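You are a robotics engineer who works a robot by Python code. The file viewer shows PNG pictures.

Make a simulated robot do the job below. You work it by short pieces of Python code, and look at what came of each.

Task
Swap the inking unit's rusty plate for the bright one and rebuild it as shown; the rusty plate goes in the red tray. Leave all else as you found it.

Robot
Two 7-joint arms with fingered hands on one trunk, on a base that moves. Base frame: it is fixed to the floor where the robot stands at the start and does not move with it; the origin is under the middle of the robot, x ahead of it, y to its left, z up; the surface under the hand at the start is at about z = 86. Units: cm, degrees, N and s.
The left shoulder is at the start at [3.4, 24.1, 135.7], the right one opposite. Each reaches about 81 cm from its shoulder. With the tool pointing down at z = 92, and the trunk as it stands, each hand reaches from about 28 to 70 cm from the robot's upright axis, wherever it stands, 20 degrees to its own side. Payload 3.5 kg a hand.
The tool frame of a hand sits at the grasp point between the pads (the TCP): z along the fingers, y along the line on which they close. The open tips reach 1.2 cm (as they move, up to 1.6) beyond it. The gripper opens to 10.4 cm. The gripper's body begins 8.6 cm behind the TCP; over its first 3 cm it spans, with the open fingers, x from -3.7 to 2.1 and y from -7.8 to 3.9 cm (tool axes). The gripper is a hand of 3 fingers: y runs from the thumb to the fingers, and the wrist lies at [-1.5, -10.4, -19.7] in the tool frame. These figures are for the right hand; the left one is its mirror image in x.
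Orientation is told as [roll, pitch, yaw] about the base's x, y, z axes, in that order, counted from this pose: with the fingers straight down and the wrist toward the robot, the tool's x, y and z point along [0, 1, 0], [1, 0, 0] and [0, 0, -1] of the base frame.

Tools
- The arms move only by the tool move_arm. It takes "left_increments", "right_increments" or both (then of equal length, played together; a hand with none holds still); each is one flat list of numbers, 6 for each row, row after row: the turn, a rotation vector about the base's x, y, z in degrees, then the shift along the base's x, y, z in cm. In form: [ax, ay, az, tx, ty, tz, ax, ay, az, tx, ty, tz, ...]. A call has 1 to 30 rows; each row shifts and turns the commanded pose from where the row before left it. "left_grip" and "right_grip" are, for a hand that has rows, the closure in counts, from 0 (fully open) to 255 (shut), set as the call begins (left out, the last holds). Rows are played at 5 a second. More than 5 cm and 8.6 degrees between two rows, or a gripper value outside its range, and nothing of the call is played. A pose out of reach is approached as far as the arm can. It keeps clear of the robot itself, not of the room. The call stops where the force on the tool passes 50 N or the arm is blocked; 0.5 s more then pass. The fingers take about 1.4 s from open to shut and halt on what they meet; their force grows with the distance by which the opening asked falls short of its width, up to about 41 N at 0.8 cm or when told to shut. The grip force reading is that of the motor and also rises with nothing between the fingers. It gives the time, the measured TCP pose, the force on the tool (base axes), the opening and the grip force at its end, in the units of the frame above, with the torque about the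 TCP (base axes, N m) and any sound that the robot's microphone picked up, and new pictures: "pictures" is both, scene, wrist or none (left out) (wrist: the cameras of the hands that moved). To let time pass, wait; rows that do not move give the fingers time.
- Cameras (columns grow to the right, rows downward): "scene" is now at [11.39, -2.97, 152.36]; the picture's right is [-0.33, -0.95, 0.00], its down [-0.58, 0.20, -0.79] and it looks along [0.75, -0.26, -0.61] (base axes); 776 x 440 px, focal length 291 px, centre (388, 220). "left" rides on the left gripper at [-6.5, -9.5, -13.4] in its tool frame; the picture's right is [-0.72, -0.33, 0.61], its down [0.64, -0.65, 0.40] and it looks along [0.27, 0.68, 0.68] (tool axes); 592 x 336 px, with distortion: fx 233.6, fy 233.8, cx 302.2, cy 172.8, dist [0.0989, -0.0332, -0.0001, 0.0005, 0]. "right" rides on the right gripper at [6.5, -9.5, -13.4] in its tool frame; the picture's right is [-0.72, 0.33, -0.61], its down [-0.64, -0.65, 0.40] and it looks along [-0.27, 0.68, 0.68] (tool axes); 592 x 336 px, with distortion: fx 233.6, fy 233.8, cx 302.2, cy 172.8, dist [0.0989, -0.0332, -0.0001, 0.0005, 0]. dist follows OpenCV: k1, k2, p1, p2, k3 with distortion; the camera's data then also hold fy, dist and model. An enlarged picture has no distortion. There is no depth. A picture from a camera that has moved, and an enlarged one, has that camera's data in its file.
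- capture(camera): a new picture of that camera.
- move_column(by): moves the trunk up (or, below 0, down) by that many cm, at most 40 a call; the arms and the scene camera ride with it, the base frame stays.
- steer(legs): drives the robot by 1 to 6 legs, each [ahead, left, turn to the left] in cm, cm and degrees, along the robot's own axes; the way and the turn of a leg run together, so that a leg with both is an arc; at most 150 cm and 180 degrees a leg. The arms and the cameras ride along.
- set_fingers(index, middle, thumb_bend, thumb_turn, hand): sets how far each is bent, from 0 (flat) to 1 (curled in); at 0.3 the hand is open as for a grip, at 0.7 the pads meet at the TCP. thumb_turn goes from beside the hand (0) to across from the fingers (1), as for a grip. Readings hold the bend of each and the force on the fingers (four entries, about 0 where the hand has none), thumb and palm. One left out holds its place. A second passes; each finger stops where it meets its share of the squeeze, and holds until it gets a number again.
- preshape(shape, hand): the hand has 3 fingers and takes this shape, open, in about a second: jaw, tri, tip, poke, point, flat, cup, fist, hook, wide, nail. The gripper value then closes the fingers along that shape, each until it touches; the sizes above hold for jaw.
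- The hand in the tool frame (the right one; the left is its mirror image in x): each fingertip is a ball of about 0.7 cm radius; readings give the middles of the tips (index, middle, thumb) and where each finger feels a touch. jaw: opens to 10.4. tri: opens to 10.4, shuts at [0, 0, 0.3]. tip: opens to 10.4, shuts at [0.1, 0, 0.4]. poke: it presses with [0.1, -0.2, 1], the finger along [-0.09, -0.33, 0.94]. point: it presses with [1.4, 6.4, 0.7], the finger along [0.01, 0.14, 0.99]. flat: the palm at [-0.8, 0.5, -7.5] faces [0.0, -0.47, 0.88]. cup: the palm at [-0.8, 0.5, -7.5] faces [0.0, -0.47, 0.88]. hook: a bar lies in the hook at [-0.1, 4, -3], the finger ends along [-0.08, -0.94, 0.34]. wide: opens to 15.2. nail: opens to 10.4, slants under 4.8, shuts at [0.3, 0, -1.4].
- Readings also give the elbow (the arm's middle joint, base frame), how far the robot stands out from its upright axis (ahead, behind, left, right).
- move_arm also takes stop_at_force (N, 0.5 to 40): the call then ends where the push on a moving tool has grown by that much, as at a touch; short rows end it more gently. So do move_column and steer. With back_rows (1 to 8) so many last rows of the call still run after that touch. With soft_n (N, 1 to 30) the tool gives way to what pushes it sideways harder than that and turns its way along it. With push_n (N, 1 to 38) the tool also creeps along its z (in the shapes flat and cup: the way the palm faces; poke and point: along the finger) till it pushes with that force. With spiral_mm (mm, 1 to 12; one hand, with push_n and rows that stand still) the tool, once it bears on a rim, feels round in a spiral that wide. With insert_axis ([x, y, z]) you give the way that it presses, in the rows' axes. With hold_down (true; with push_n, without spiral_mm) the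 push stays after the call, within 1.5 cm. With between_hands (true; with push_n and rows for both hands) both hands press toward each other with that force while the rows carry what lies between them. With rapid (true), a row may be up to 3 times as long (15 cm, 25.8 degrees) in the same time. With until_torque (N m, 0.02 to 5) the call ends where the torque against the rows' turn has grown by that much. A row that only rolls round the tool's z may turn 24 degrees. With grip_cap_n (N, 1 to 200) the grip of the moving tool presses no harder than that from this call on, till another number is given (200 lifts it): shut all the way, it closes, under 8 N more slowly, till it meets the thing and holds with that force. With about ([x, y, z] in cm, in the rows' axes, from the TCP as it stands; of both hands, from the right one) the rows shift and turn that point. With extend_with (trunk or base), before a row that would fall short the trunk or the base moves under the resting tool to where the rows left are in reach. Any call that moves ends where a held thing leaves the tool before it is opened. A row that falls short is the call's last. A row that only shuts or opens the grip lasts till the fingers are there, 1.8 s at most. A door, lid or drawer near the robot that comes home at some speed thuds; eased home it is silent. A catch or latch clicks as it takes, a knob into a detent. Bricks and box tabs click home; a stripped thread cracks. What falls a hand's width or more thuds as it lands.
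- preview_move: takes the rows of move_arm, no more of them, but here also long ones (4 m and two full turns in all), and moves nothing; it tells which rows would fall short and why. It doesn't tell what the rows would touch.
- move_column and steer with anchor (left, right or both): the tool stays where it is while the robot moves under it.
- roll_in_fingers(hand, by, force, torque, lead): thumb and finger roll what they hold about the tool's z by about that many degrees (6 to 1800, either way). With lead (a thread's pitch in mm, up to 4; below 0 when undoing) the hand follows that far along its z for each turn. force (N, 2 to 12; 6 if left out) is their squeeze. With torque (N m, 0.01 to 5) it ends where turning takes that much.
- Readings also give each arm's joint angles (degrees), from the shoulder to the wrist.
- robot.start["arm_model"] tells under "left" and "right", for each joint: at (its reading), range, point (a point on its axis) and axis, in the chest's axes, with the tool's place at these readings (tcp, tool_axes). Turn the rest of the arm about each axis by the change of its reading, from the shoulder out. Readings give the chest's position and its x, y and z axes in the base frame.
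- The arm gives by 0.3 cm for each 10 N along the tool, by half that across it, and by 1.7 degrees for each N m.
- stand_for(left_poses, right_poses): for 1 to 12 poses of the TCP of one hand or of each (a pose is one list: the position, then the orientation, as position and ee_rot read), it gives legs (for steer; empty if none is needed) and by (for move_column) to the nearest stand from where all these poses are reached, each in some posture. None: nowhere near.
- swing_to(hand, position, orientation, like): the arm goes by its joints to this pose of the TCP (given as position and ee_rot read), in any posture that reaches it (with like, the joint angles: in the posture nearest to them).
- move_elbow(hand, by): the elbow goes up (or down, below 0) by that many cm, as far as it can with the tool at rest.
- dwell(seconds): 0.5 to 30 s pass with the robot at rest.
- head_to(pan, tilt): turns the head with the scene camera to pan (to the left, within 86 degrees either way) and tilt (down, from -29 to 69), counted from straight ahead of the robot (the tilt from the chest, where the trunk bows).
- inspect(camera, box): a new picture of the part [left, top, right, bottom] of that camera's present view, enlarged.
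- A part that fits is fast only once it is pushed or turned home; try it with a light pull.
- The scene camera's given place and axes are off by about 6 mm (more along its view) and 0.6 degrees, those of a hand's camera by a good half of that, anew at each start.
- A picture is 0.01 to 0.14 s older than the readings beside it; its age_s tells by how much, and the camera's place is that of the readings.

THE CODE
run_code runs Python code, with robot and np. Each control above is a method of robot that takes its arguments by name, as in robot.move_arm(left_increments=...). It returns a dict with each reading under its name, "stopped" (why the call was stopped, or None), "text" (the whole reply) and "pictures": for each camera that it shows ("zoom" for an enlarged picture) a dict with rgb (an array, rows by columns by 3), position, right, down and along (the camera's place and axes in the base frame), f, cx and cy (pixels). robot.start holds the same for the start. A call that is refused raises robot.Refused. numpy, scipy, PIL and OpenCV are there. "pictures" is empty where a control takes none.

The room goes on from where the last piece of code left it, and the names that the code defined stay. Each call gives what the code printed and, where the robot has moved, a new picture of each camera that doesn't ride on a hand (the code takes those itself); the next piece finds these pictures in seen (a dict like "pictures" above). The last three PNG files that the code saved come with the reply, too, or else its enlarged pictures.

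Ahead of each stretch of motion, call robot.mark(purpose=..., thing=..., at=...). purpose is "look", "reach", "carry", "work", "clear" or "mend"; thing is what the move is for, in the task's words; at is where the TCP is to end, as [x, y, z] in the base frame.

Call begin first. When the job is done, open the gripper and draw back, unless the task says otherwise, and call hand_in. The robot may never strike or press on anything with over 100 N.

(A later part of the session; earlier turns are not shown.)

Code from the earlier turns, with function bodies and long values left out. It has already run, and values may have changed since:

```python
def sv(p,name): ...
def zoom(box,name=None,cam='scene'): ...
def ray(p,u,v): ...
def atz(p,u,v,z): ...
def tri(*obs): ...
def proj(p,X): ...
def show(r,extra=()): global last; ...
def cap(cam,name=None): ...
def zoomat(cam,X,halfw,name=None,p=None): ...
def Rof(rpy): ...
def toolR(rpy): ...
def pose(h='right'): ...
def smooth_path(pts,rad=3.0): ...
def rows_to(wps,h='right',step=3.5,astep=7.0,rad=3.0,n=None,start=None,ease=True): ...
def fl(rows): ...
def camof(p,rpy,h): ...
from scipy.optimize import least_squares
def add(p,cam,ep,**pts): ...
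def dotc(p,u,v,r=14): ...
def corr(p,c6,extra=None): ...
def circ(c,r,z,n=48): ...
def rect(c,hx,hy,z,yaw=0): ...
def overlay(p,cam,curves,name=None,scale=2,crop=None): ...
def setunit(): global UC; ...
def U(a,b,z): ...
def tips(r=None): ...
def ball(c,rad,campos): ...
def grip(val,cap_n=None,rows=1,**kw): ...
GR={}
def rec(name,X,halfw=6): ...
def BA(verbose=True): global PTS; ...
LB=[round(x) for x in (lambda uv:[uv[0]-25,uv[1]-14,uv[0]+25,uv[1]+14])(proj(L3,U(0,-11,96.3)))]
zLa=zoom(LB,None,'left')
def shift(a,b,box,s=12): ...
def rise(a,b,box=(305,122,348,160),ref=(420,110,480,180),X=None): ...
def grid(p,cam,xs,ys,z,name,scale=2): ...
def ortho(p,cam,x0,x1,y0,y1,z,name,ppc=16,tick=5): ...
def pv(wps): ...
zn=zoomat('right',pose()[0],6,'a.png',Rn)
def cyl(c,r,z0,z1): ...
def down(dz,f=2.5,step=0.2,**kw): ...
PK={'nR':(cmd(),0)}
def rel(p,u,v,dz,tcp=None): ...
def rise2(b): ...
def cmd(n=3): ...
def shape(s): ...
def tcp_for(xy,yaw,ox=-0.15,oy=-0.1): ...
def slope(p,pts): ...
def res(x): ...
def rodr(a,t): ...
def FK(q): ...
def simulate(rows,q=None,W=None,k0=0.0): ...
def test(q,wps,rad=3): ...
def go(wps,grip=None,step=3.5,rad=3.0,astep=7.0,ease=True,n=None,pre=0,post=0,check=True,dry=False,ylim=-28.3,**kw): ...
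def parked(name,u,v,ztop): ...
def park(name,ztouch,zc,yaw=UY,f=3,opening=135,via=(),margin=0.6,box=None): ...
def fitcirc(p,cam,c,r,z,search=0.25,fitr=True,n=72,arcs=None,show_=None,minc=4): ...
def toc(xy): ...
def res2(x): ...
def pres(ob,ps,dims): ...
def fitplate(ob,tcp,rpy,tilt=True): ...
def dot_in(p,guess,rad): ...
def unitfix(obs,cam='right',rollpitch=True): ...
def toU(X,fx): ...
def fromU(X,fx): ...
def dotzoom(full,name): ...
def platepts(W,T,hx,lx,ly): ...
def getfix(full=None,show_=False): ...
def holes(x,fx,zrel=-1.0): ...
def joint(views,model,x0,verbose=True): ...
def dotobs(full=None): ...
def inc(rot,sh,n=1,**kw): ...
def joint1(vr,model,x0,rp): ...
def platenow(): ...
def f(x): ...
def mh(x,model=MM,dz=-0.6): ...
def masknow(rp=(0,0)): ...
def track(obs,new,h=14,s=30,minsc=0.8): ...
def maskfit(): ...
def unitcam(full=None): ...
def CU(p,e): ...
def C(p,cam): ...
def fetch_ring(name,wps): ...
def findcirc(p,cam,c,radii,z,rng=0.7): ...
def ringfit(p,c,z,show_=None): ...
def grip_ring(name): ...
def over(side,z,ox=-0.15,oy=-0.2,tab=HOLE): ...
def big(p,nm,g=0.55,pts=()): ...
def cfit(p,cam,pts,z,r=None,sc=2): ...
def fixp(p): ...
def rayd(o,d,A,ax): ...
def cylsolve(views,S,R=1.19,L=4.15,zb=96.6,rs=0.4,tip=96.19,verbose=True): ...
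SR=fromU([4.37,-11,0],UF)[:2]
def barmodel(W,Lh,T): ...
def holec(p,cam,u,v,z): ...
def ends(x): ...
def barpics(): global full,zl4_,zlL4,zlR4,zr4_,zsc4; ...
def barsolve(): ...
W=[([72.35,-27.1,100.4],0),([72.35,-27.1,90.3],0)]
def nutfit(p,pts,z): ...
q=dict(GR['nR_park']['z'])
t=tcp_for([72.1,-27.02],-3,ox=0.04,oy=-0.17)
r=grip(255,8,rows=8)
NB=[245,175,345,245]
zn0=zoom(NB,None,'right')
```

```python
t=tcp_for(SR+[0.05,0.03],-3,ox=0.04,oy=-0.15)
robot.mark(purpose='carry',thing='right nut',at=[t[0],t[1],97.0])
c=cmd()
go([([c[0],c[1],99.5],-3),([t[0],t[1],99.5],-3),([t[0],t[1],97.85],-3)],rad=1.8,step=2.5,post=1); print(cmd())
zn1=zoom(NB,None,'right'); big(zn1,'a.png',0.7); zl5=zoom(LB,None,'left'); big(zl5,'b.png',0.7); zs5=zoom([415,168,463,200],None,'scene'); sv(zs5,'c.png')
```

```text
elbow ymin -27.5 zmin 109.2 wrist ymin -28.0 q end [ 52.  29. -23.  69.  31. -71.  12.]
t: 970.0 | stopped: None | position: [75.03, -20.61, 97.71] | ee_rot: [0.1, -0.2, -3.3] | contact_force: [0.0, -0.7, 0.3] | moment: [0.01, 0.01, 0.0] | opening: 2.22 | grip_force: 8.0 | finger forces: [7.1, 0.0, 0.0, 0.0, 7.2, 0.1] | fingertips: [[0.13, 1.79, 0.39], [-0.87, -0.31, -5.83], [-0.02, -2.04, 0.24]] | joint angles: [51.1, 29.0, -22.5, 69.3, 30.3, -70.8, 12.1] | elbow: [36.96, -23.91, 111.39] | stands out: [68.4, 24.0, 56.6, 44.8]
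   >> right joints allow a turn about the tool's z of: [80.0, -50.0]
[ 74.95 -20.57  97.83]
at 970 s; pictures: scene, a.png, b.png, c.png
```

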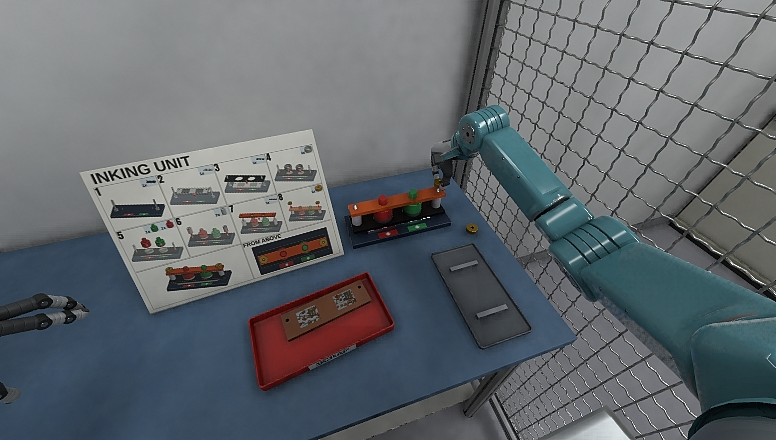

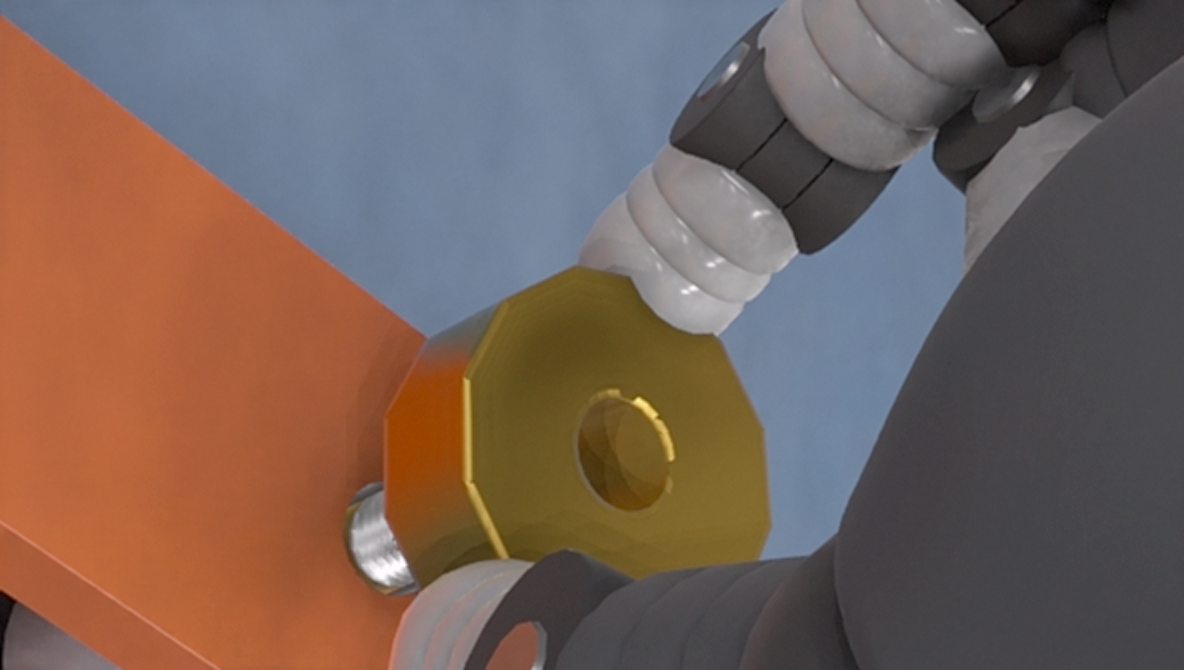

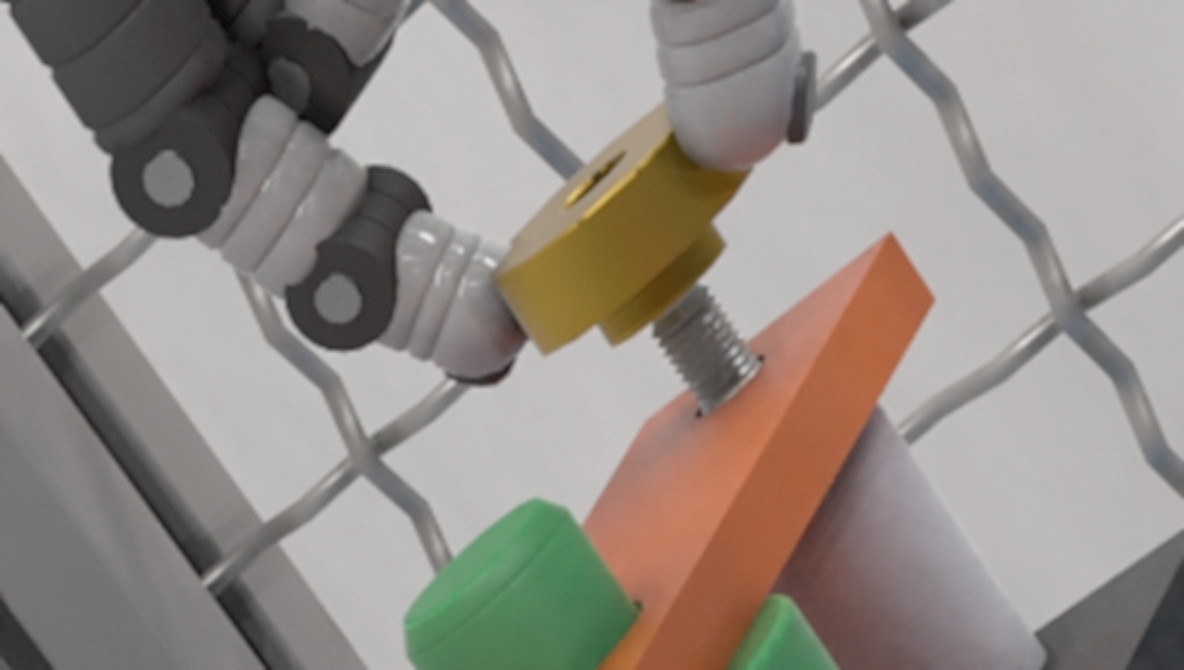

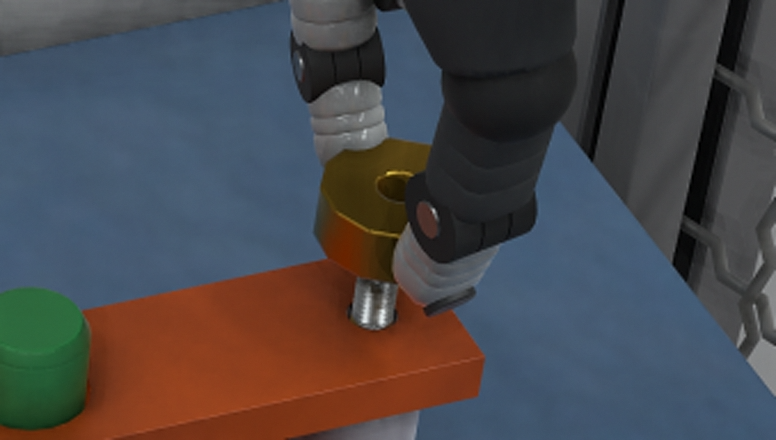

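```python
zn1b=zoom([262,205,322,245],None,'right'); big(zn1b,'a.png',0.6)
Dr=dict(top=[(577,266),(501,303),(466,378),(465,483),(764,430),(770,528),(721,338)],tophole=[(624,451)],stud=[(380,483),(408,591)])
Dl=dict(botc=[(668.5,293)],tophole=[(597,180)],stud=[(655,333),(700,409),(708,288),(756,358)],tip=[(672,299)])
Ds=dict(tophole=[(396*2,186*2)],stud=[(355*2,284*2),(351*2,310*2),(398*2,288*2),(394*2,316*2)])
x=cylsolve([(zn1,'right',Dr),(zl5,'left',Dl),(zs5,'scene',Ds)],SR,R=1.49,L=1.6,zb=96.4,rs=0.39)
big(zn1,'b.png',0.6,sum(Dr.values(),[])); big(zl5,'c.png',0.9,sum(Dl.values(),[]))
```

```text
offset [ 0.04 -0.09 96.24] tilt deg [-1.3 -0.5] R 1.486 sd [0.04 0.06 0.03 0.02 0.02] views [-0.2   0.11 -0.12 -0.24  0.    0.02 -0.06  0.01 -0.2 ]
[('top', 0.01), ('top', 0.0), ('top', 0.01), ('top', 0.01), ('top', 0.01), ('top', 0.0), ('top', 0.01), ('tophole', 0.0), ('tophole', 0.01), ('stud', 0.11), ('stud', 0.03), ('botc', -0.0), ('botc', 0.01), ('tophole', -0.0), ('tophole', -0.01), ('stud', -0.05), ('stud', 0.0), ('stud', -0.02), ('stud', -0.01), ('tip', -0.0), ('tip', 0.0), ('tophole', 0.01), ('tophole', 0.0), ('stud', 0.01), ('stud', 0.01), ('stud', 0.01), ('stud', 0.02)]
at 970 s; pictures: a.png, b.png, c.png
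```

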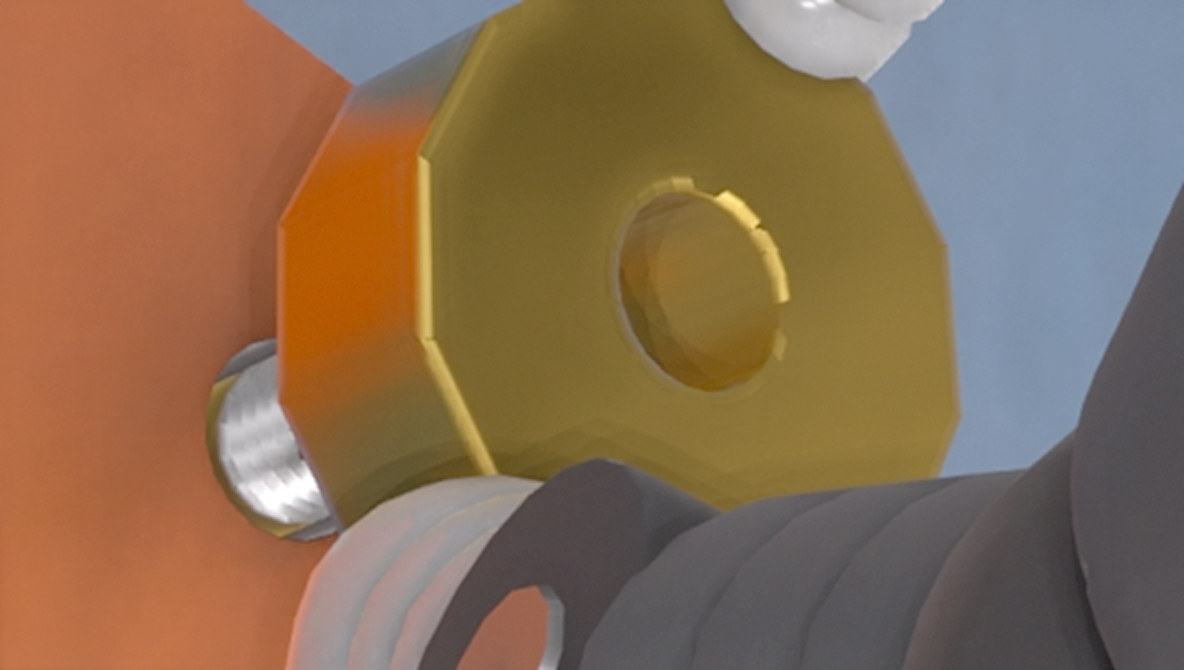

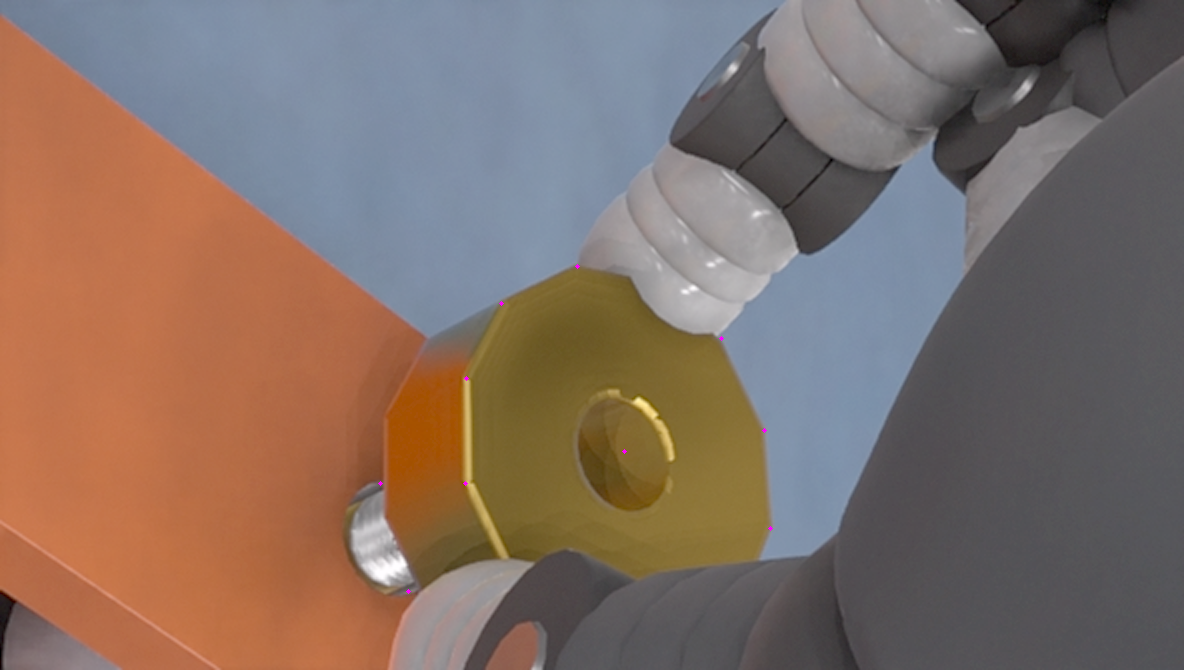

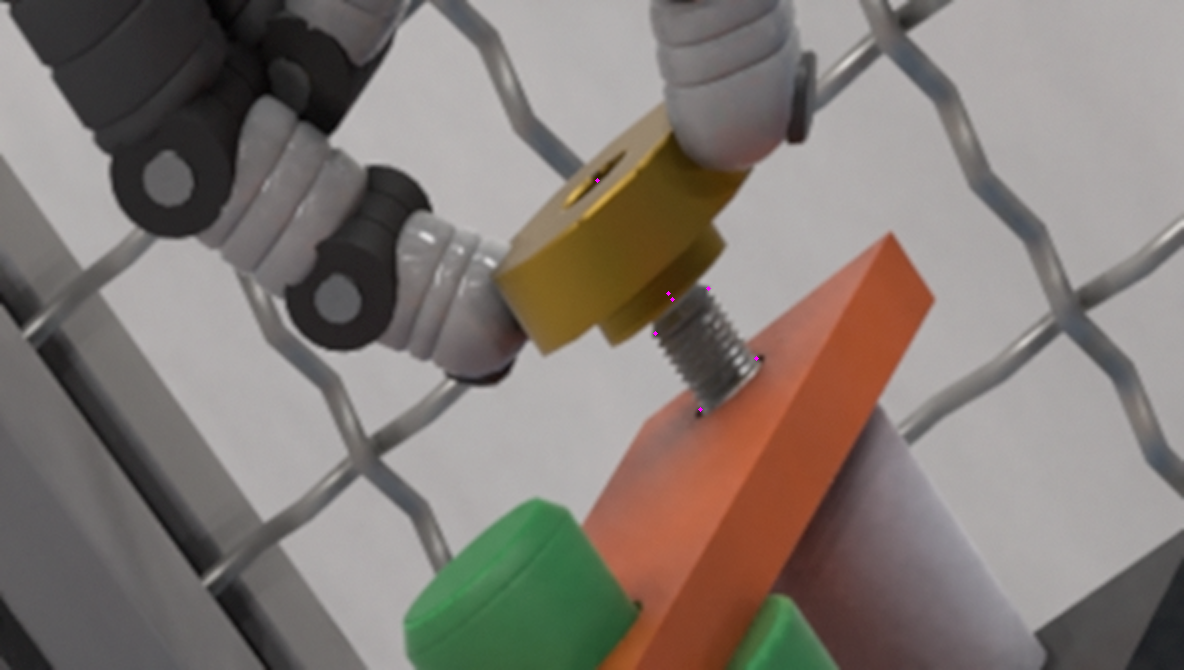

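```python
Dr=dict(top=[(491,22),(421,153),(419,340),(946,245),(961,415),(870,88)],tophole=[(700,287)],stud=[(275,357),(326,519)])
x=cylsolve([(zn1b,'right',Dr),(zl5,'left',Dl),(zs5,'scene',Ds)],SR,R=1.49,L=1.6,zb=96.4,rs=0.39)
```

```text
offset [ 0.05 -0.13 96.24] tilt deg [-1.5 -0.3] R 1.488 sd [0.04 0.07 0.03 0.02 0.03] views [-0.21  0.09 -0.11 -0.24 -0.    0.02 -0.07  0.01 -0.18]
[('top', 0.01), ('top', 0.01), ('top', 0.01), ('top', 0.01), ('top', 0.01), ('top', 0.01), ('tophole', 0.0), ('tophole', 0.0), ('stud', 0.02), ('stud', -0.0), ('botc', -0.0), ('botc', 0.01), ('tophole', 0.0), ('tophole', -0.01), ('stud', -0.05), ('stud', 0.0), ('stud', -0.02), ('stud', -0.01), ('tip', -0.0), ('tip', 0.0), ('tophole', 0.03), ('tophole', 0.0), ('stud', 0.0), ('stud', 0.01), ('stud', 0.02), ('stud', 0.02)]
at 970 s; pictures: none, as the robot has not moved
```

```python
rows=[[0,0,0,-0.04,0.1,0.0]]+[[0,0,0,0,0,-0.1]]*8
r=robot.move_arm(right_increments=fl(np.array(rows)),stop_at_force=2.5); show(r); print(cmd())
zn2=zoom(NB,None,'right'); big(zn2,'a.png',0.7); zl6=zoom(LB,None,'left'); big(zl6,'b.png',0.7); big(zLa,'c.png',0.7)
```

```text
t: 971.8 | stopped: stopped in row 6 (right hand): the force on the tool changed by as much as was asked; the commanded pose now lies on the row's line, as far along as the tool got | position: [74.87, -20.44, 97.57] | ee_rot: [0.3, -0.4, -3.3] | contact_force: [-0.8, 0.5, -1.7] | moment: [0.01, 0.06, -0.01] | opening: 2.22 | grip_force: 8.2 | finger forces: [6.9, 0.1, 0.0, 0.0, 7.4, 0.0] | fingertips: [[0.13, 1.79, 0.39], [-0.87, -0.31, -5.83], [-0.02, -2.04, 0.24]] | joint angles: [50.8, 28.8, -22.5, 69.5, 30.1, -70.6, 12.2] | elbow: [37.23, -23.86, 111.1] | stands out: [68.4, 24.0, 56.6, 44.7]
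   >> right joints allow a turn about the tool's z of: [80.0, -50.0]
   >> stopped in row 6 (right hand): the force on the tool changed by as much as was asked; the commanded pose now lies on the row's line, as far along as the tool got
[ 74.92 -20.46  97.57]
at 972 s; pictures: scene, a.png, b.png, c.png
```

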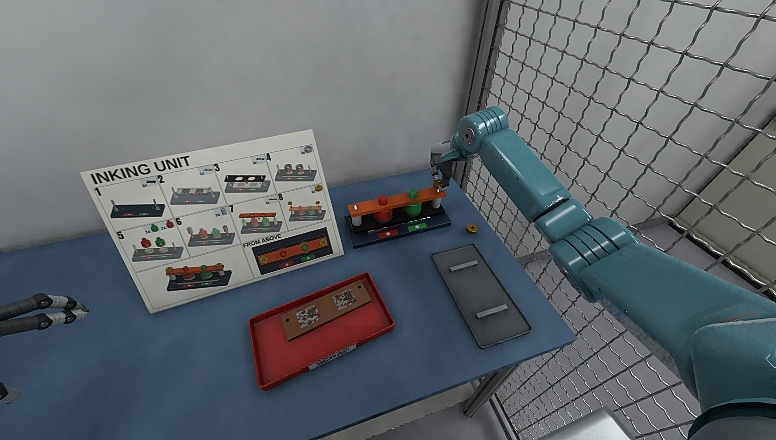

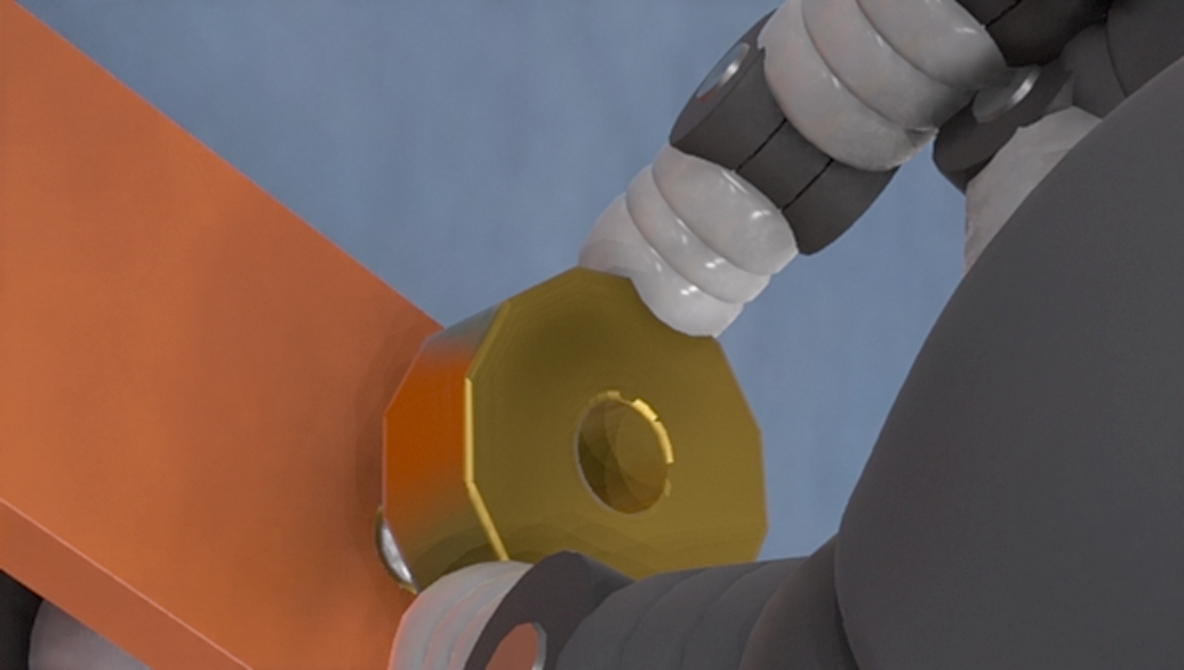

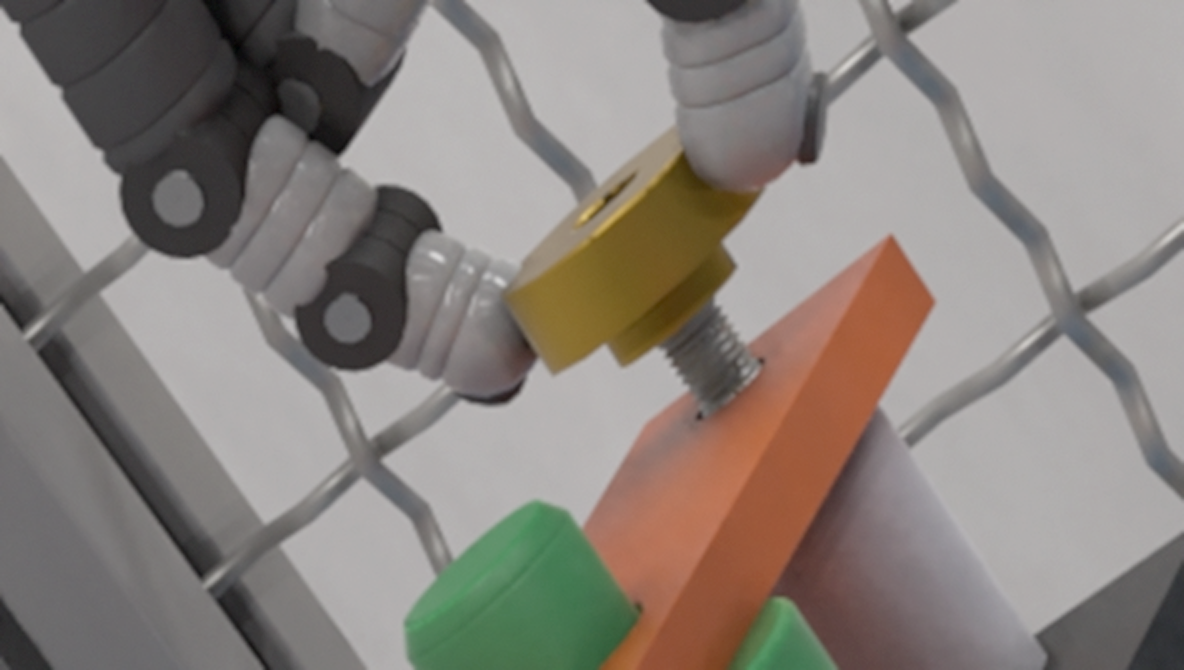

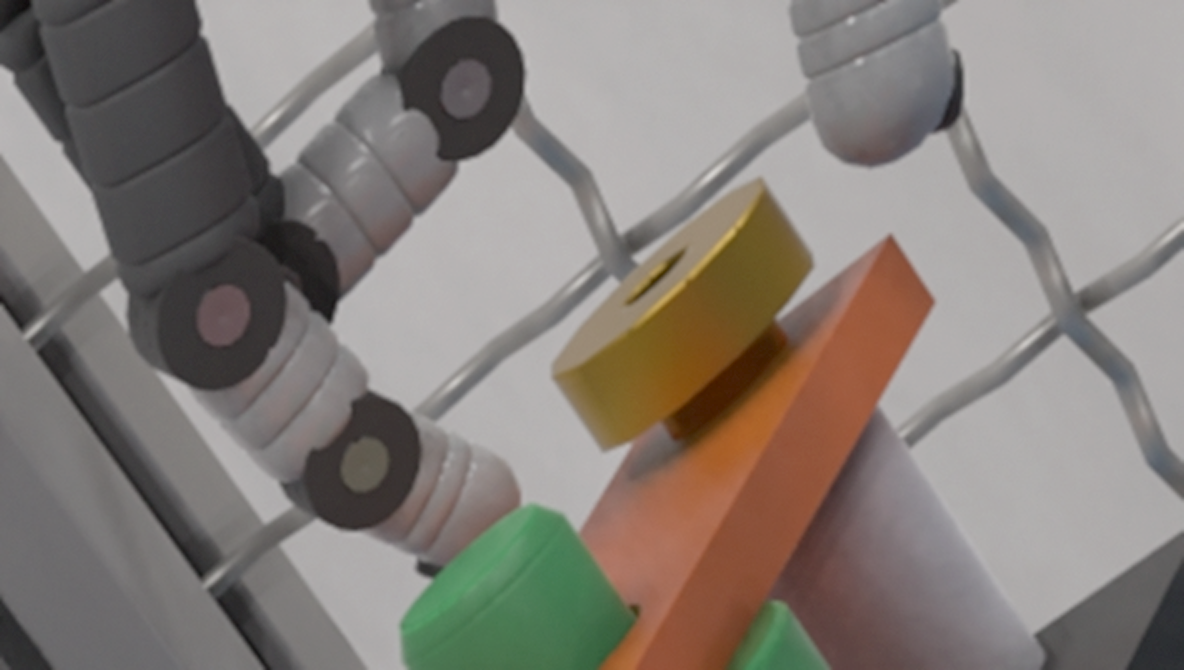

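```python
r=robot.dwell(seconds=1.0); show(r); print(r['text'])
print(rise(zLa,zoom(LB,None,'left'),ref=(420,110,480,180)) if False else '')
```

```text
t: 972.8 | stopped: None | position: [74.88, -20.45, 97.59] | ee_rot: [0.3, -0.4, -3.3] | contact_force: [0.1, 0.4, -0.9] | moment: [0.07, -0.01, 0.01] | opening: 2.22 | grip_force: 8.0 | finger forces: [6.9, 0.1, 0.0, 0.1, 7.3, 0.1] | fingertips: [[0.13, 1.79, 0.39], [-0.87, -0.31, -5.83], [-0.02, -2.04, 0.24]] | joint angles: [50.8, 28.9, -22.5, 69.5, 30.1, -70.6, 12.2] | elbow: [37.23, -23.86, 111.1] | stands out: [68.4, 24.0, 56.6, 44.7]
t: 972.8
left_position: [54.0, 51.08, 102.11]
left_ee_rot: [0.2, -22.3, -48.0]
left_contact_force: [-0.2, 0.1, -0.9]
left_mean force: [0.06, -0.15, -0.15]
left_moment: [-0.01, 0.0, -0.02]
left_opening: 10.32
left_grip_force: 0.2
left_shape: jaw
left_bend: [0.3, 0.3, 0.3, 0.97]
left_finger forces: [0.0, 0.0, 0.1, 0.0, 0.0, 0.1]
left_fingertips: [[-0.61, 5.82, 0.26], [1.1, 5.86, 0.38], [0.05, -5.9, 0.17]]
left_joint angles: [7.0, 37.4, 26.3, 103.8, 85.9, -83.4, -50.3]
left_elbow: [19.41, 57.06, 104.93]
right_position: [74.88, -20.45, 97.59]
right_ee_rot: [0.3, -0.4, -3.3]
right_contact_force: [0.1, 0.4, -0.9]
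right_mean force: [-0.6, 0.25, -0.75]
right_moment: [0.07, -0.01, 0.01]
right_opening: 2.22
right_grip_force: 8.0
right_shape: tip
right_bend: [0.61, 1.0, 0.61, 1.0]
right_finger forces: [6.9, 0.1, 0.0, 0.1, 7.3, 0.1]
right_fingertips: [[0.13, 1.79, 0.39], [-0.87, -0.31, -5.83], [-0.02, -2.04, 0.24]]
right_touch: [[-0.03, 1.32, 0.37], -, [0.05, -1.43, 0.31]]
right_joint angles: [50.8, 28.9, -22.5, 69.5, 30.1, -70.6, 12.2]
right_elbow: [37.23, -23.86, 111.1]
trunk travel left (down, up): [-37.4, 38.0]
robot x, y, heading: [10.85, 13.78, -0.4]
stands out: [68.4, 24.0, 56.6, 44.7]
chest position: [13.62, 13.87, 127.96]
chest axes: [[0.9971, 0.0, -0.076], [0.0, 1.0, 0.0], [0.076, 0.0, 0.9971]]
head pan, tilt: [-19.9, 45.0]
at 973 s; pictures: scene
```

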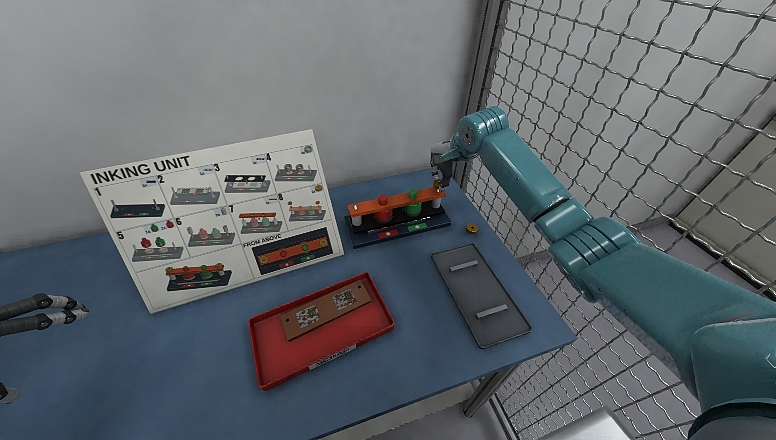

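```python
robot.mark(purpose='work',thing='right nut',at=[74.9,-20.46,96.45])
r=robot.move_arm(right_increments=[0]*6*9,push_n=4,soft_n=1.5); show(r,['right_mean force']); print(cmd())
zn2=zoom(NB,None,'right'); big(zn2,'a.png',0.7); zl6=zoom(LB,None,'left'); big(zl6,'b.png',0.7)
```

```text
t: 974.8 | stopped: None | position: [74.8, -20.42, 96.9] | ee_rot: [0.3, -0.5, -3.3] | contact_force: [-2.2, 0.0, 4.0] | moment: [-0.05, 0.03, -0.01] | opening: 2.38 | grip_force: 8.1 | finger forces: [7.6, 0.0, 0.1, 0.0, 8.8, 0.1] | fingertips: [[0.03, 1.74, 0.45], [-0.87, -0.31, -5.83], [-0.02, -2.04, 0.24]] | joint angles: [50.3, 28.6, -22.5, 68.8, 29.9, -69.5, 12.2] | elbow: [36.68, -23.69, 110.74] | stands out: [68.4, 24.0, 56.6, 44.6] | mean force: [-0.92, 0.52, 1.32]
   >> right joints allow a turn about the tool's z of: [80.0, -50.0]
[ 74.9  -20.42  96.67]
at 975 s; pictures: scene, a.png, b.png
```

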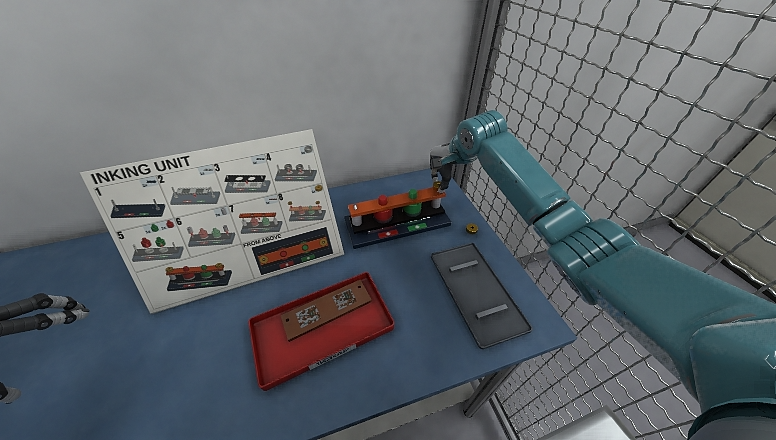

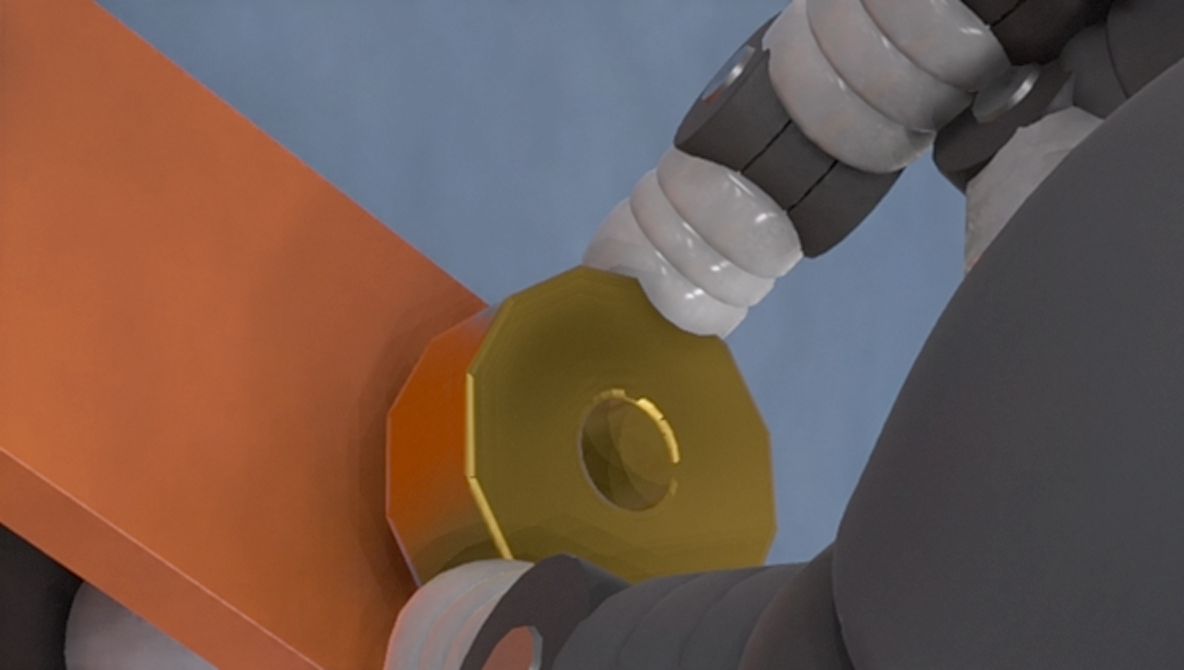

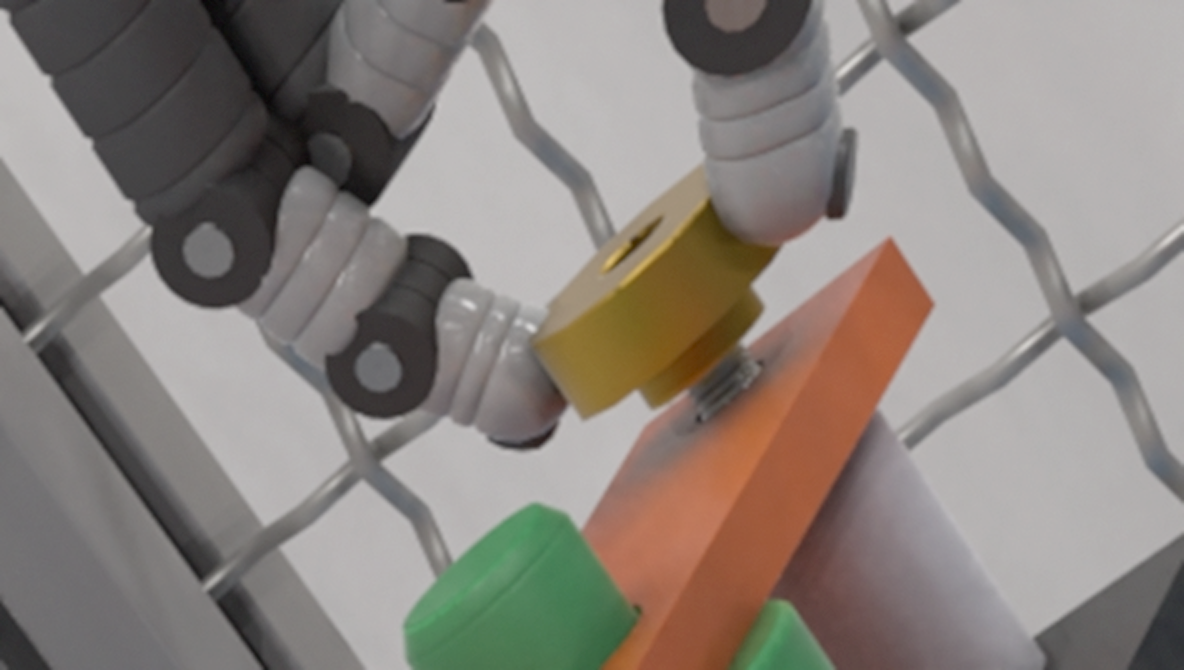

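```python
inc([0,0,0],[-0.07,0,0.14],n=1)
r=robot.roll_in_fingers(hand='right',by=720,lead=1.25,torque=0.15); show(r); print(cmd())
zn2=zoom(NB,None,'right'); big(zn2,'a.png',0.7); zl7=zoom(LB,None,'left'); big(zl7,'b.png',0.7)
try: print(rise(zLa,zl6),rise(zLa,zl7))
except Exception as e: print(e)
```

```text
t: 975.3 | stopped: None | position: [74.78, -20.43, 96.93] | ee_rot: [0.3, -0.4, -3.3] | contact_force: [0.5, 0.5, 1.7] | moment: [-0.02, 0.05, 0.0] | opening: 2.39 | grip_force: 8.0 | finger forces: [8.0, 0.0, 0.0, 0.0, 7.8, 0.0] | fingertips: [[0.07, 1.75, 0.38], [-0.87, -0.31, -5.83], [-0.02, -2.04, 0.24]] | joint angles: [50.2, 28.6, -22.5, 69.0, 29.9, -69.7, 12.2] | elbow: [36.91, -23.54, 110.78] | stands out: [68.4, 24.0, 56.6, 44.6]
   >> right joints allow a turn about the tool's z of: [80.0, -50.0]
t: 1011.3 | stopped: None | position: [74.9, -20.41, 96.66] | ee_rot: [0.3, -0.4, -3.3] | contact_force: [1.1, 0.1, -0.5] | moment: [0.0, 0.04, 0.01] | opening: 2.91 | grip_force: 0.1 | finger forces: [0.1, 0.0, 0.1, 0.1, 0.0, 0.1] | fingertips: [[0.84, 2.14, 0.42], [-0.92, -0.34, -5.09], [-0.73, -2.18, 0.3]] | joint angles: [50.0, 28.6, -22.5, 68.9, 29.9, -69.2, 12.1] | elbow: [36.82, -23.53, 110.71] | stands out: [68.6, 24.0, 56.6, 44.6]
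   >> fingers rolled: 721.0
   >> strokes: 18
[ 74.83 -20.41  96.58]
(np.float64(0.49492736748692295), np.float32(0.818789)) (np.float64(0.21349111774818166), np.float32(0.7239618))
at 1011 s; pictures: scene, a.png, b.png
```

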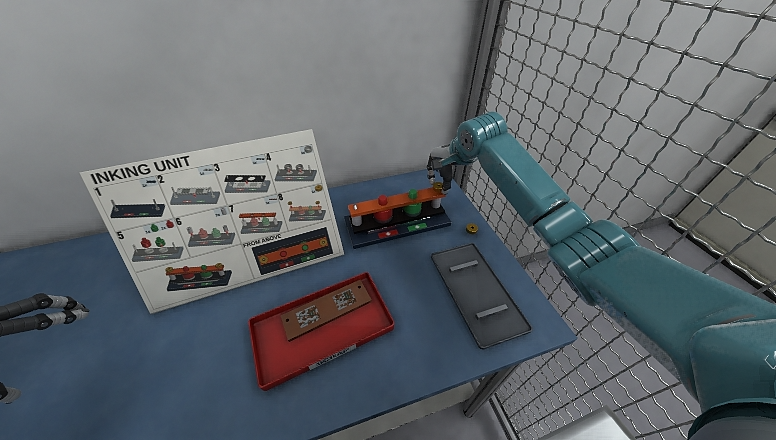

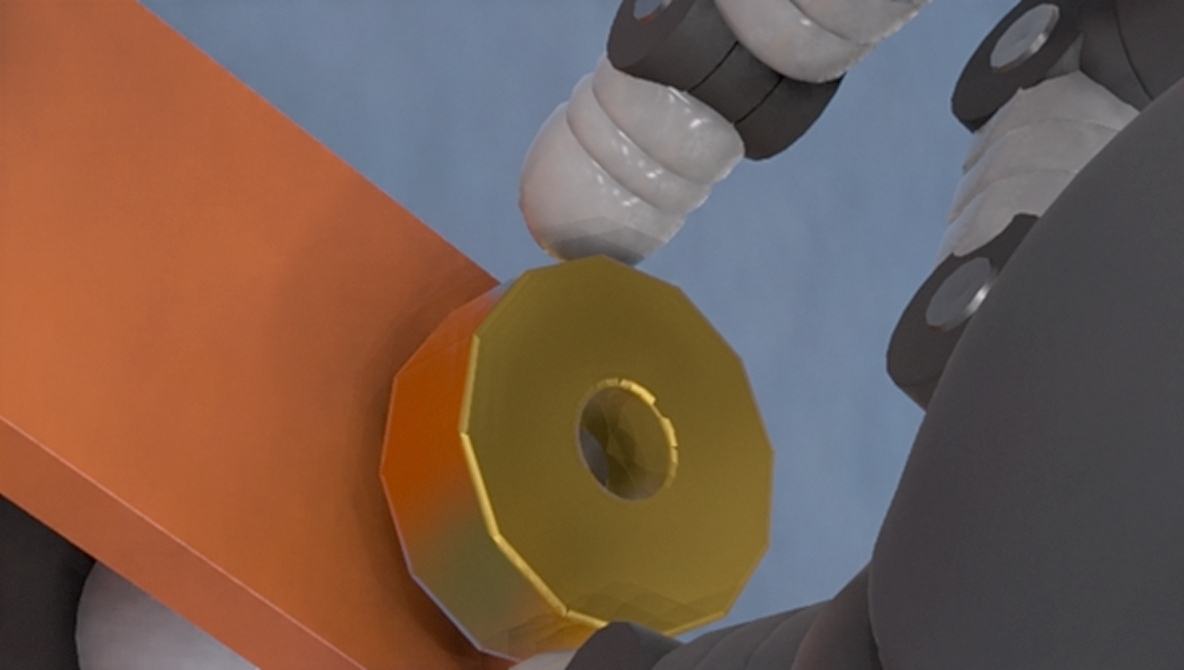

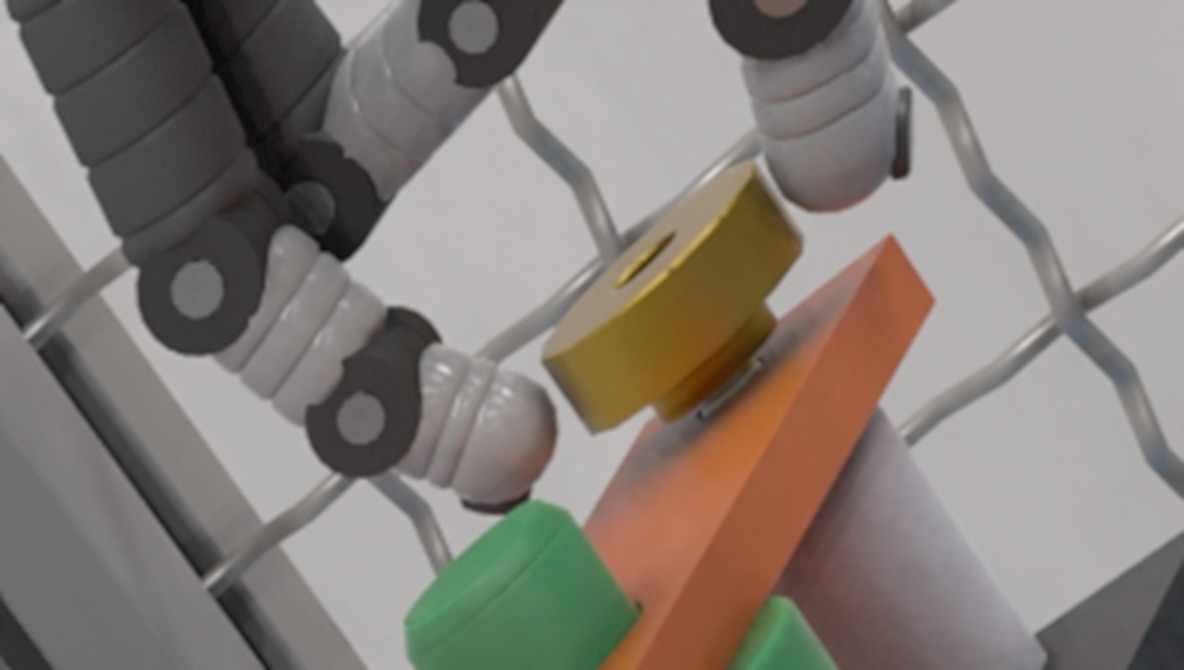

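```python
r=robot.roll_in_fingers(hand='right',by=900,lead=1.25,torque=0.15); show(r); print(cmd())
zn2=zoom(NB,None,'right'); big(zn2,'a.png',0.7); zl7=zoom(LB,None,'left'); big(zl7,'b.png',0.7)
try: print(rise(zLa,zl7))
except Exception as e: print(e)
```

```text
t: 1060.5 | stopped: the twist at the wrist rose to the torque asked for | position: [74.98, -20.47, 96.39] | ee_rot: [0.8, -0.4, -59.7] | contact_force: [0.1, 0.0, -1.1] | moment: [-0.01, 0.0, 0.01] | opening: 3.2 | grip_force: 0.2 | finger forces: [0.0, 0.0, 0.1, 0.0, 0.1, 0.0] | fingertips: [[0.06, 2.33, 0.43], [-0.93, -0.38, -4.72], [0.06, -2.51, 0.22]] | joint angles: [56.7, 13.6, -22.8, 56.6, -7.9, -89.0, 67.1] | elbow: [40.64, -16.08, 111.75] | stands out: [67.8, 24.0, 56.6, 39.0]
   >> fingers rolled: 669.0
   >> strokes: 17
   >> stopped: the twist at the wrist rose to the torque asked for
[ 74.92 -20.42  96.33]
(np.float64(-0.8236125194406975), np.float32(0.6134407))
at 1060 s; pictures: scene, a.png, b.png
```

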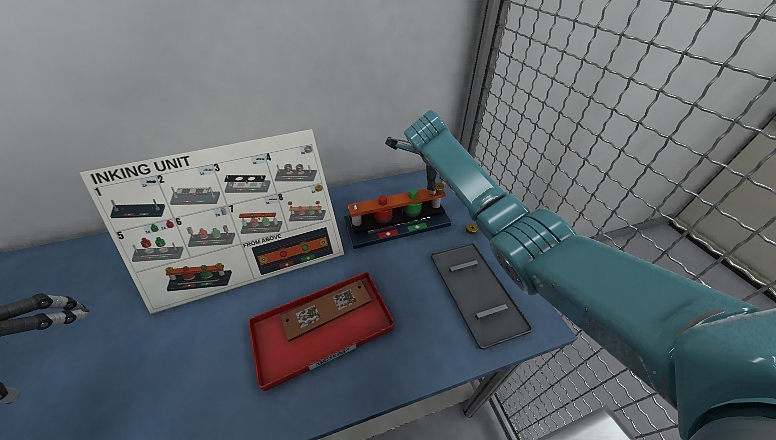

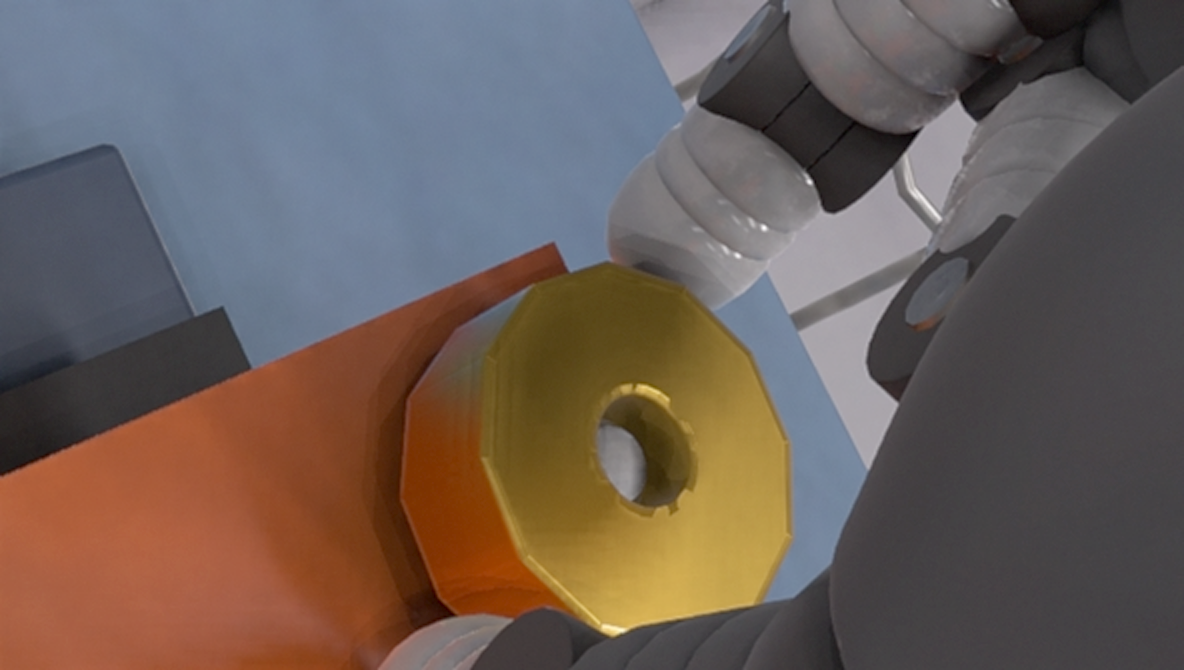

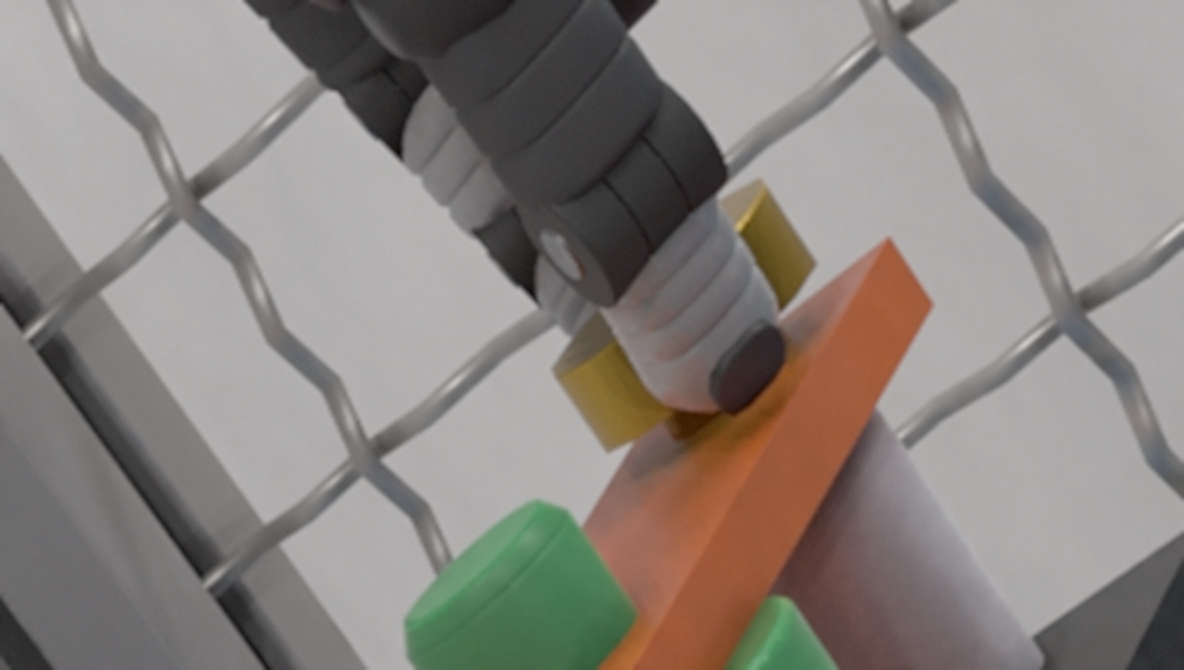

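```python
zq=fixp(zn2); print(nutfit(zq,[(610,261),(683,285),(747,350),(790,440),(793,537),(533,287),(485,358),(481,458),(522,563),(610,637)],96.7), pose())
print(robot.preview_move(right_increments=[0,0,-5,0,0,0]*6)['text'].split('\n')[0])
r=grip(255,12,rows=6); print(r['right_touch'])
z0=zoom(NB,None,'right')
r=robot.move_arm(right_increments=[0,0,-2,0,0,0]*14,until_torque=0.28); show(r)
z1=zoom(NB,None,'right'); big(z0,'a.png',0.7); big(z1,'b.png',0.7)
```

```text
(array([ 74.74, -20.2 ,   1.47]), np.float64(-5.840998880969323)) (array([ 74.98, -20.47,  96.39]), array([  0.8,  -0.4, -59.7]))
every row is in reach
t: 1062.0 | stopped: None | position: [74.99, -20.42, 96.34] | ee_rot: [0.7, -0.2, -59.7] | contact_force: [0.6, 2.6, -1.1] | moment: [0.03, 0.0, 0.02] | opening: 2.4 | grip_force: 11.9 | finger forces: [10.7, 0.1, 0.0, 0.0, 12.5, 0.0] | fingertips: [[-0.02, 1.81, 0.39], [-0.76, -0.32, -5.61], [-0.01, -1.99, 0.27]] | joint angles: [56.7, 13.5, -22.8, 56.6, -7.9, -89.0, 67.1] | elbow: [40.64, -16.08, 111.75] | stands out: [67.8, 24.0, 56.6, 39.0]
   >> right joints allow a turn about the tool's z of: [20.0, -110.0]
[[-0.13, 1.43, 0.42], None, [-0.01, -1.5, 0.31]]
t: 1066.6 | stopped: None | position: [75.0, -20.51, 96.42] | ee_rot: [1.1, -0.6, -87.6] | contact_force: [2.7, -0.9, -0.3] | moment: [0.0, -0.02, 0.15] | opening: 2.23 | grip_force: 12.0 | finger forces: [10.9, 0.0, 0.0, 0.0, 10.5, 0.0] | fingertips: [[-0.02, 1.81, 0.39], [-0.77, -0.28, -5.92], [0.09, -1.93, 0.29]] | joint angles: [74.9, 2.8, -21.3, 17.1, -16.6, -87.1, 93.6] | elbow: [44.99, -10.54, 120.15] | stands out: [71.5, 24.0, 56.6, 38.7]
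   >> right joints allow a turn about the tool's z of: [0.0, 0.0]
at 1067 s; pictures: scene, a.png, b.png
```

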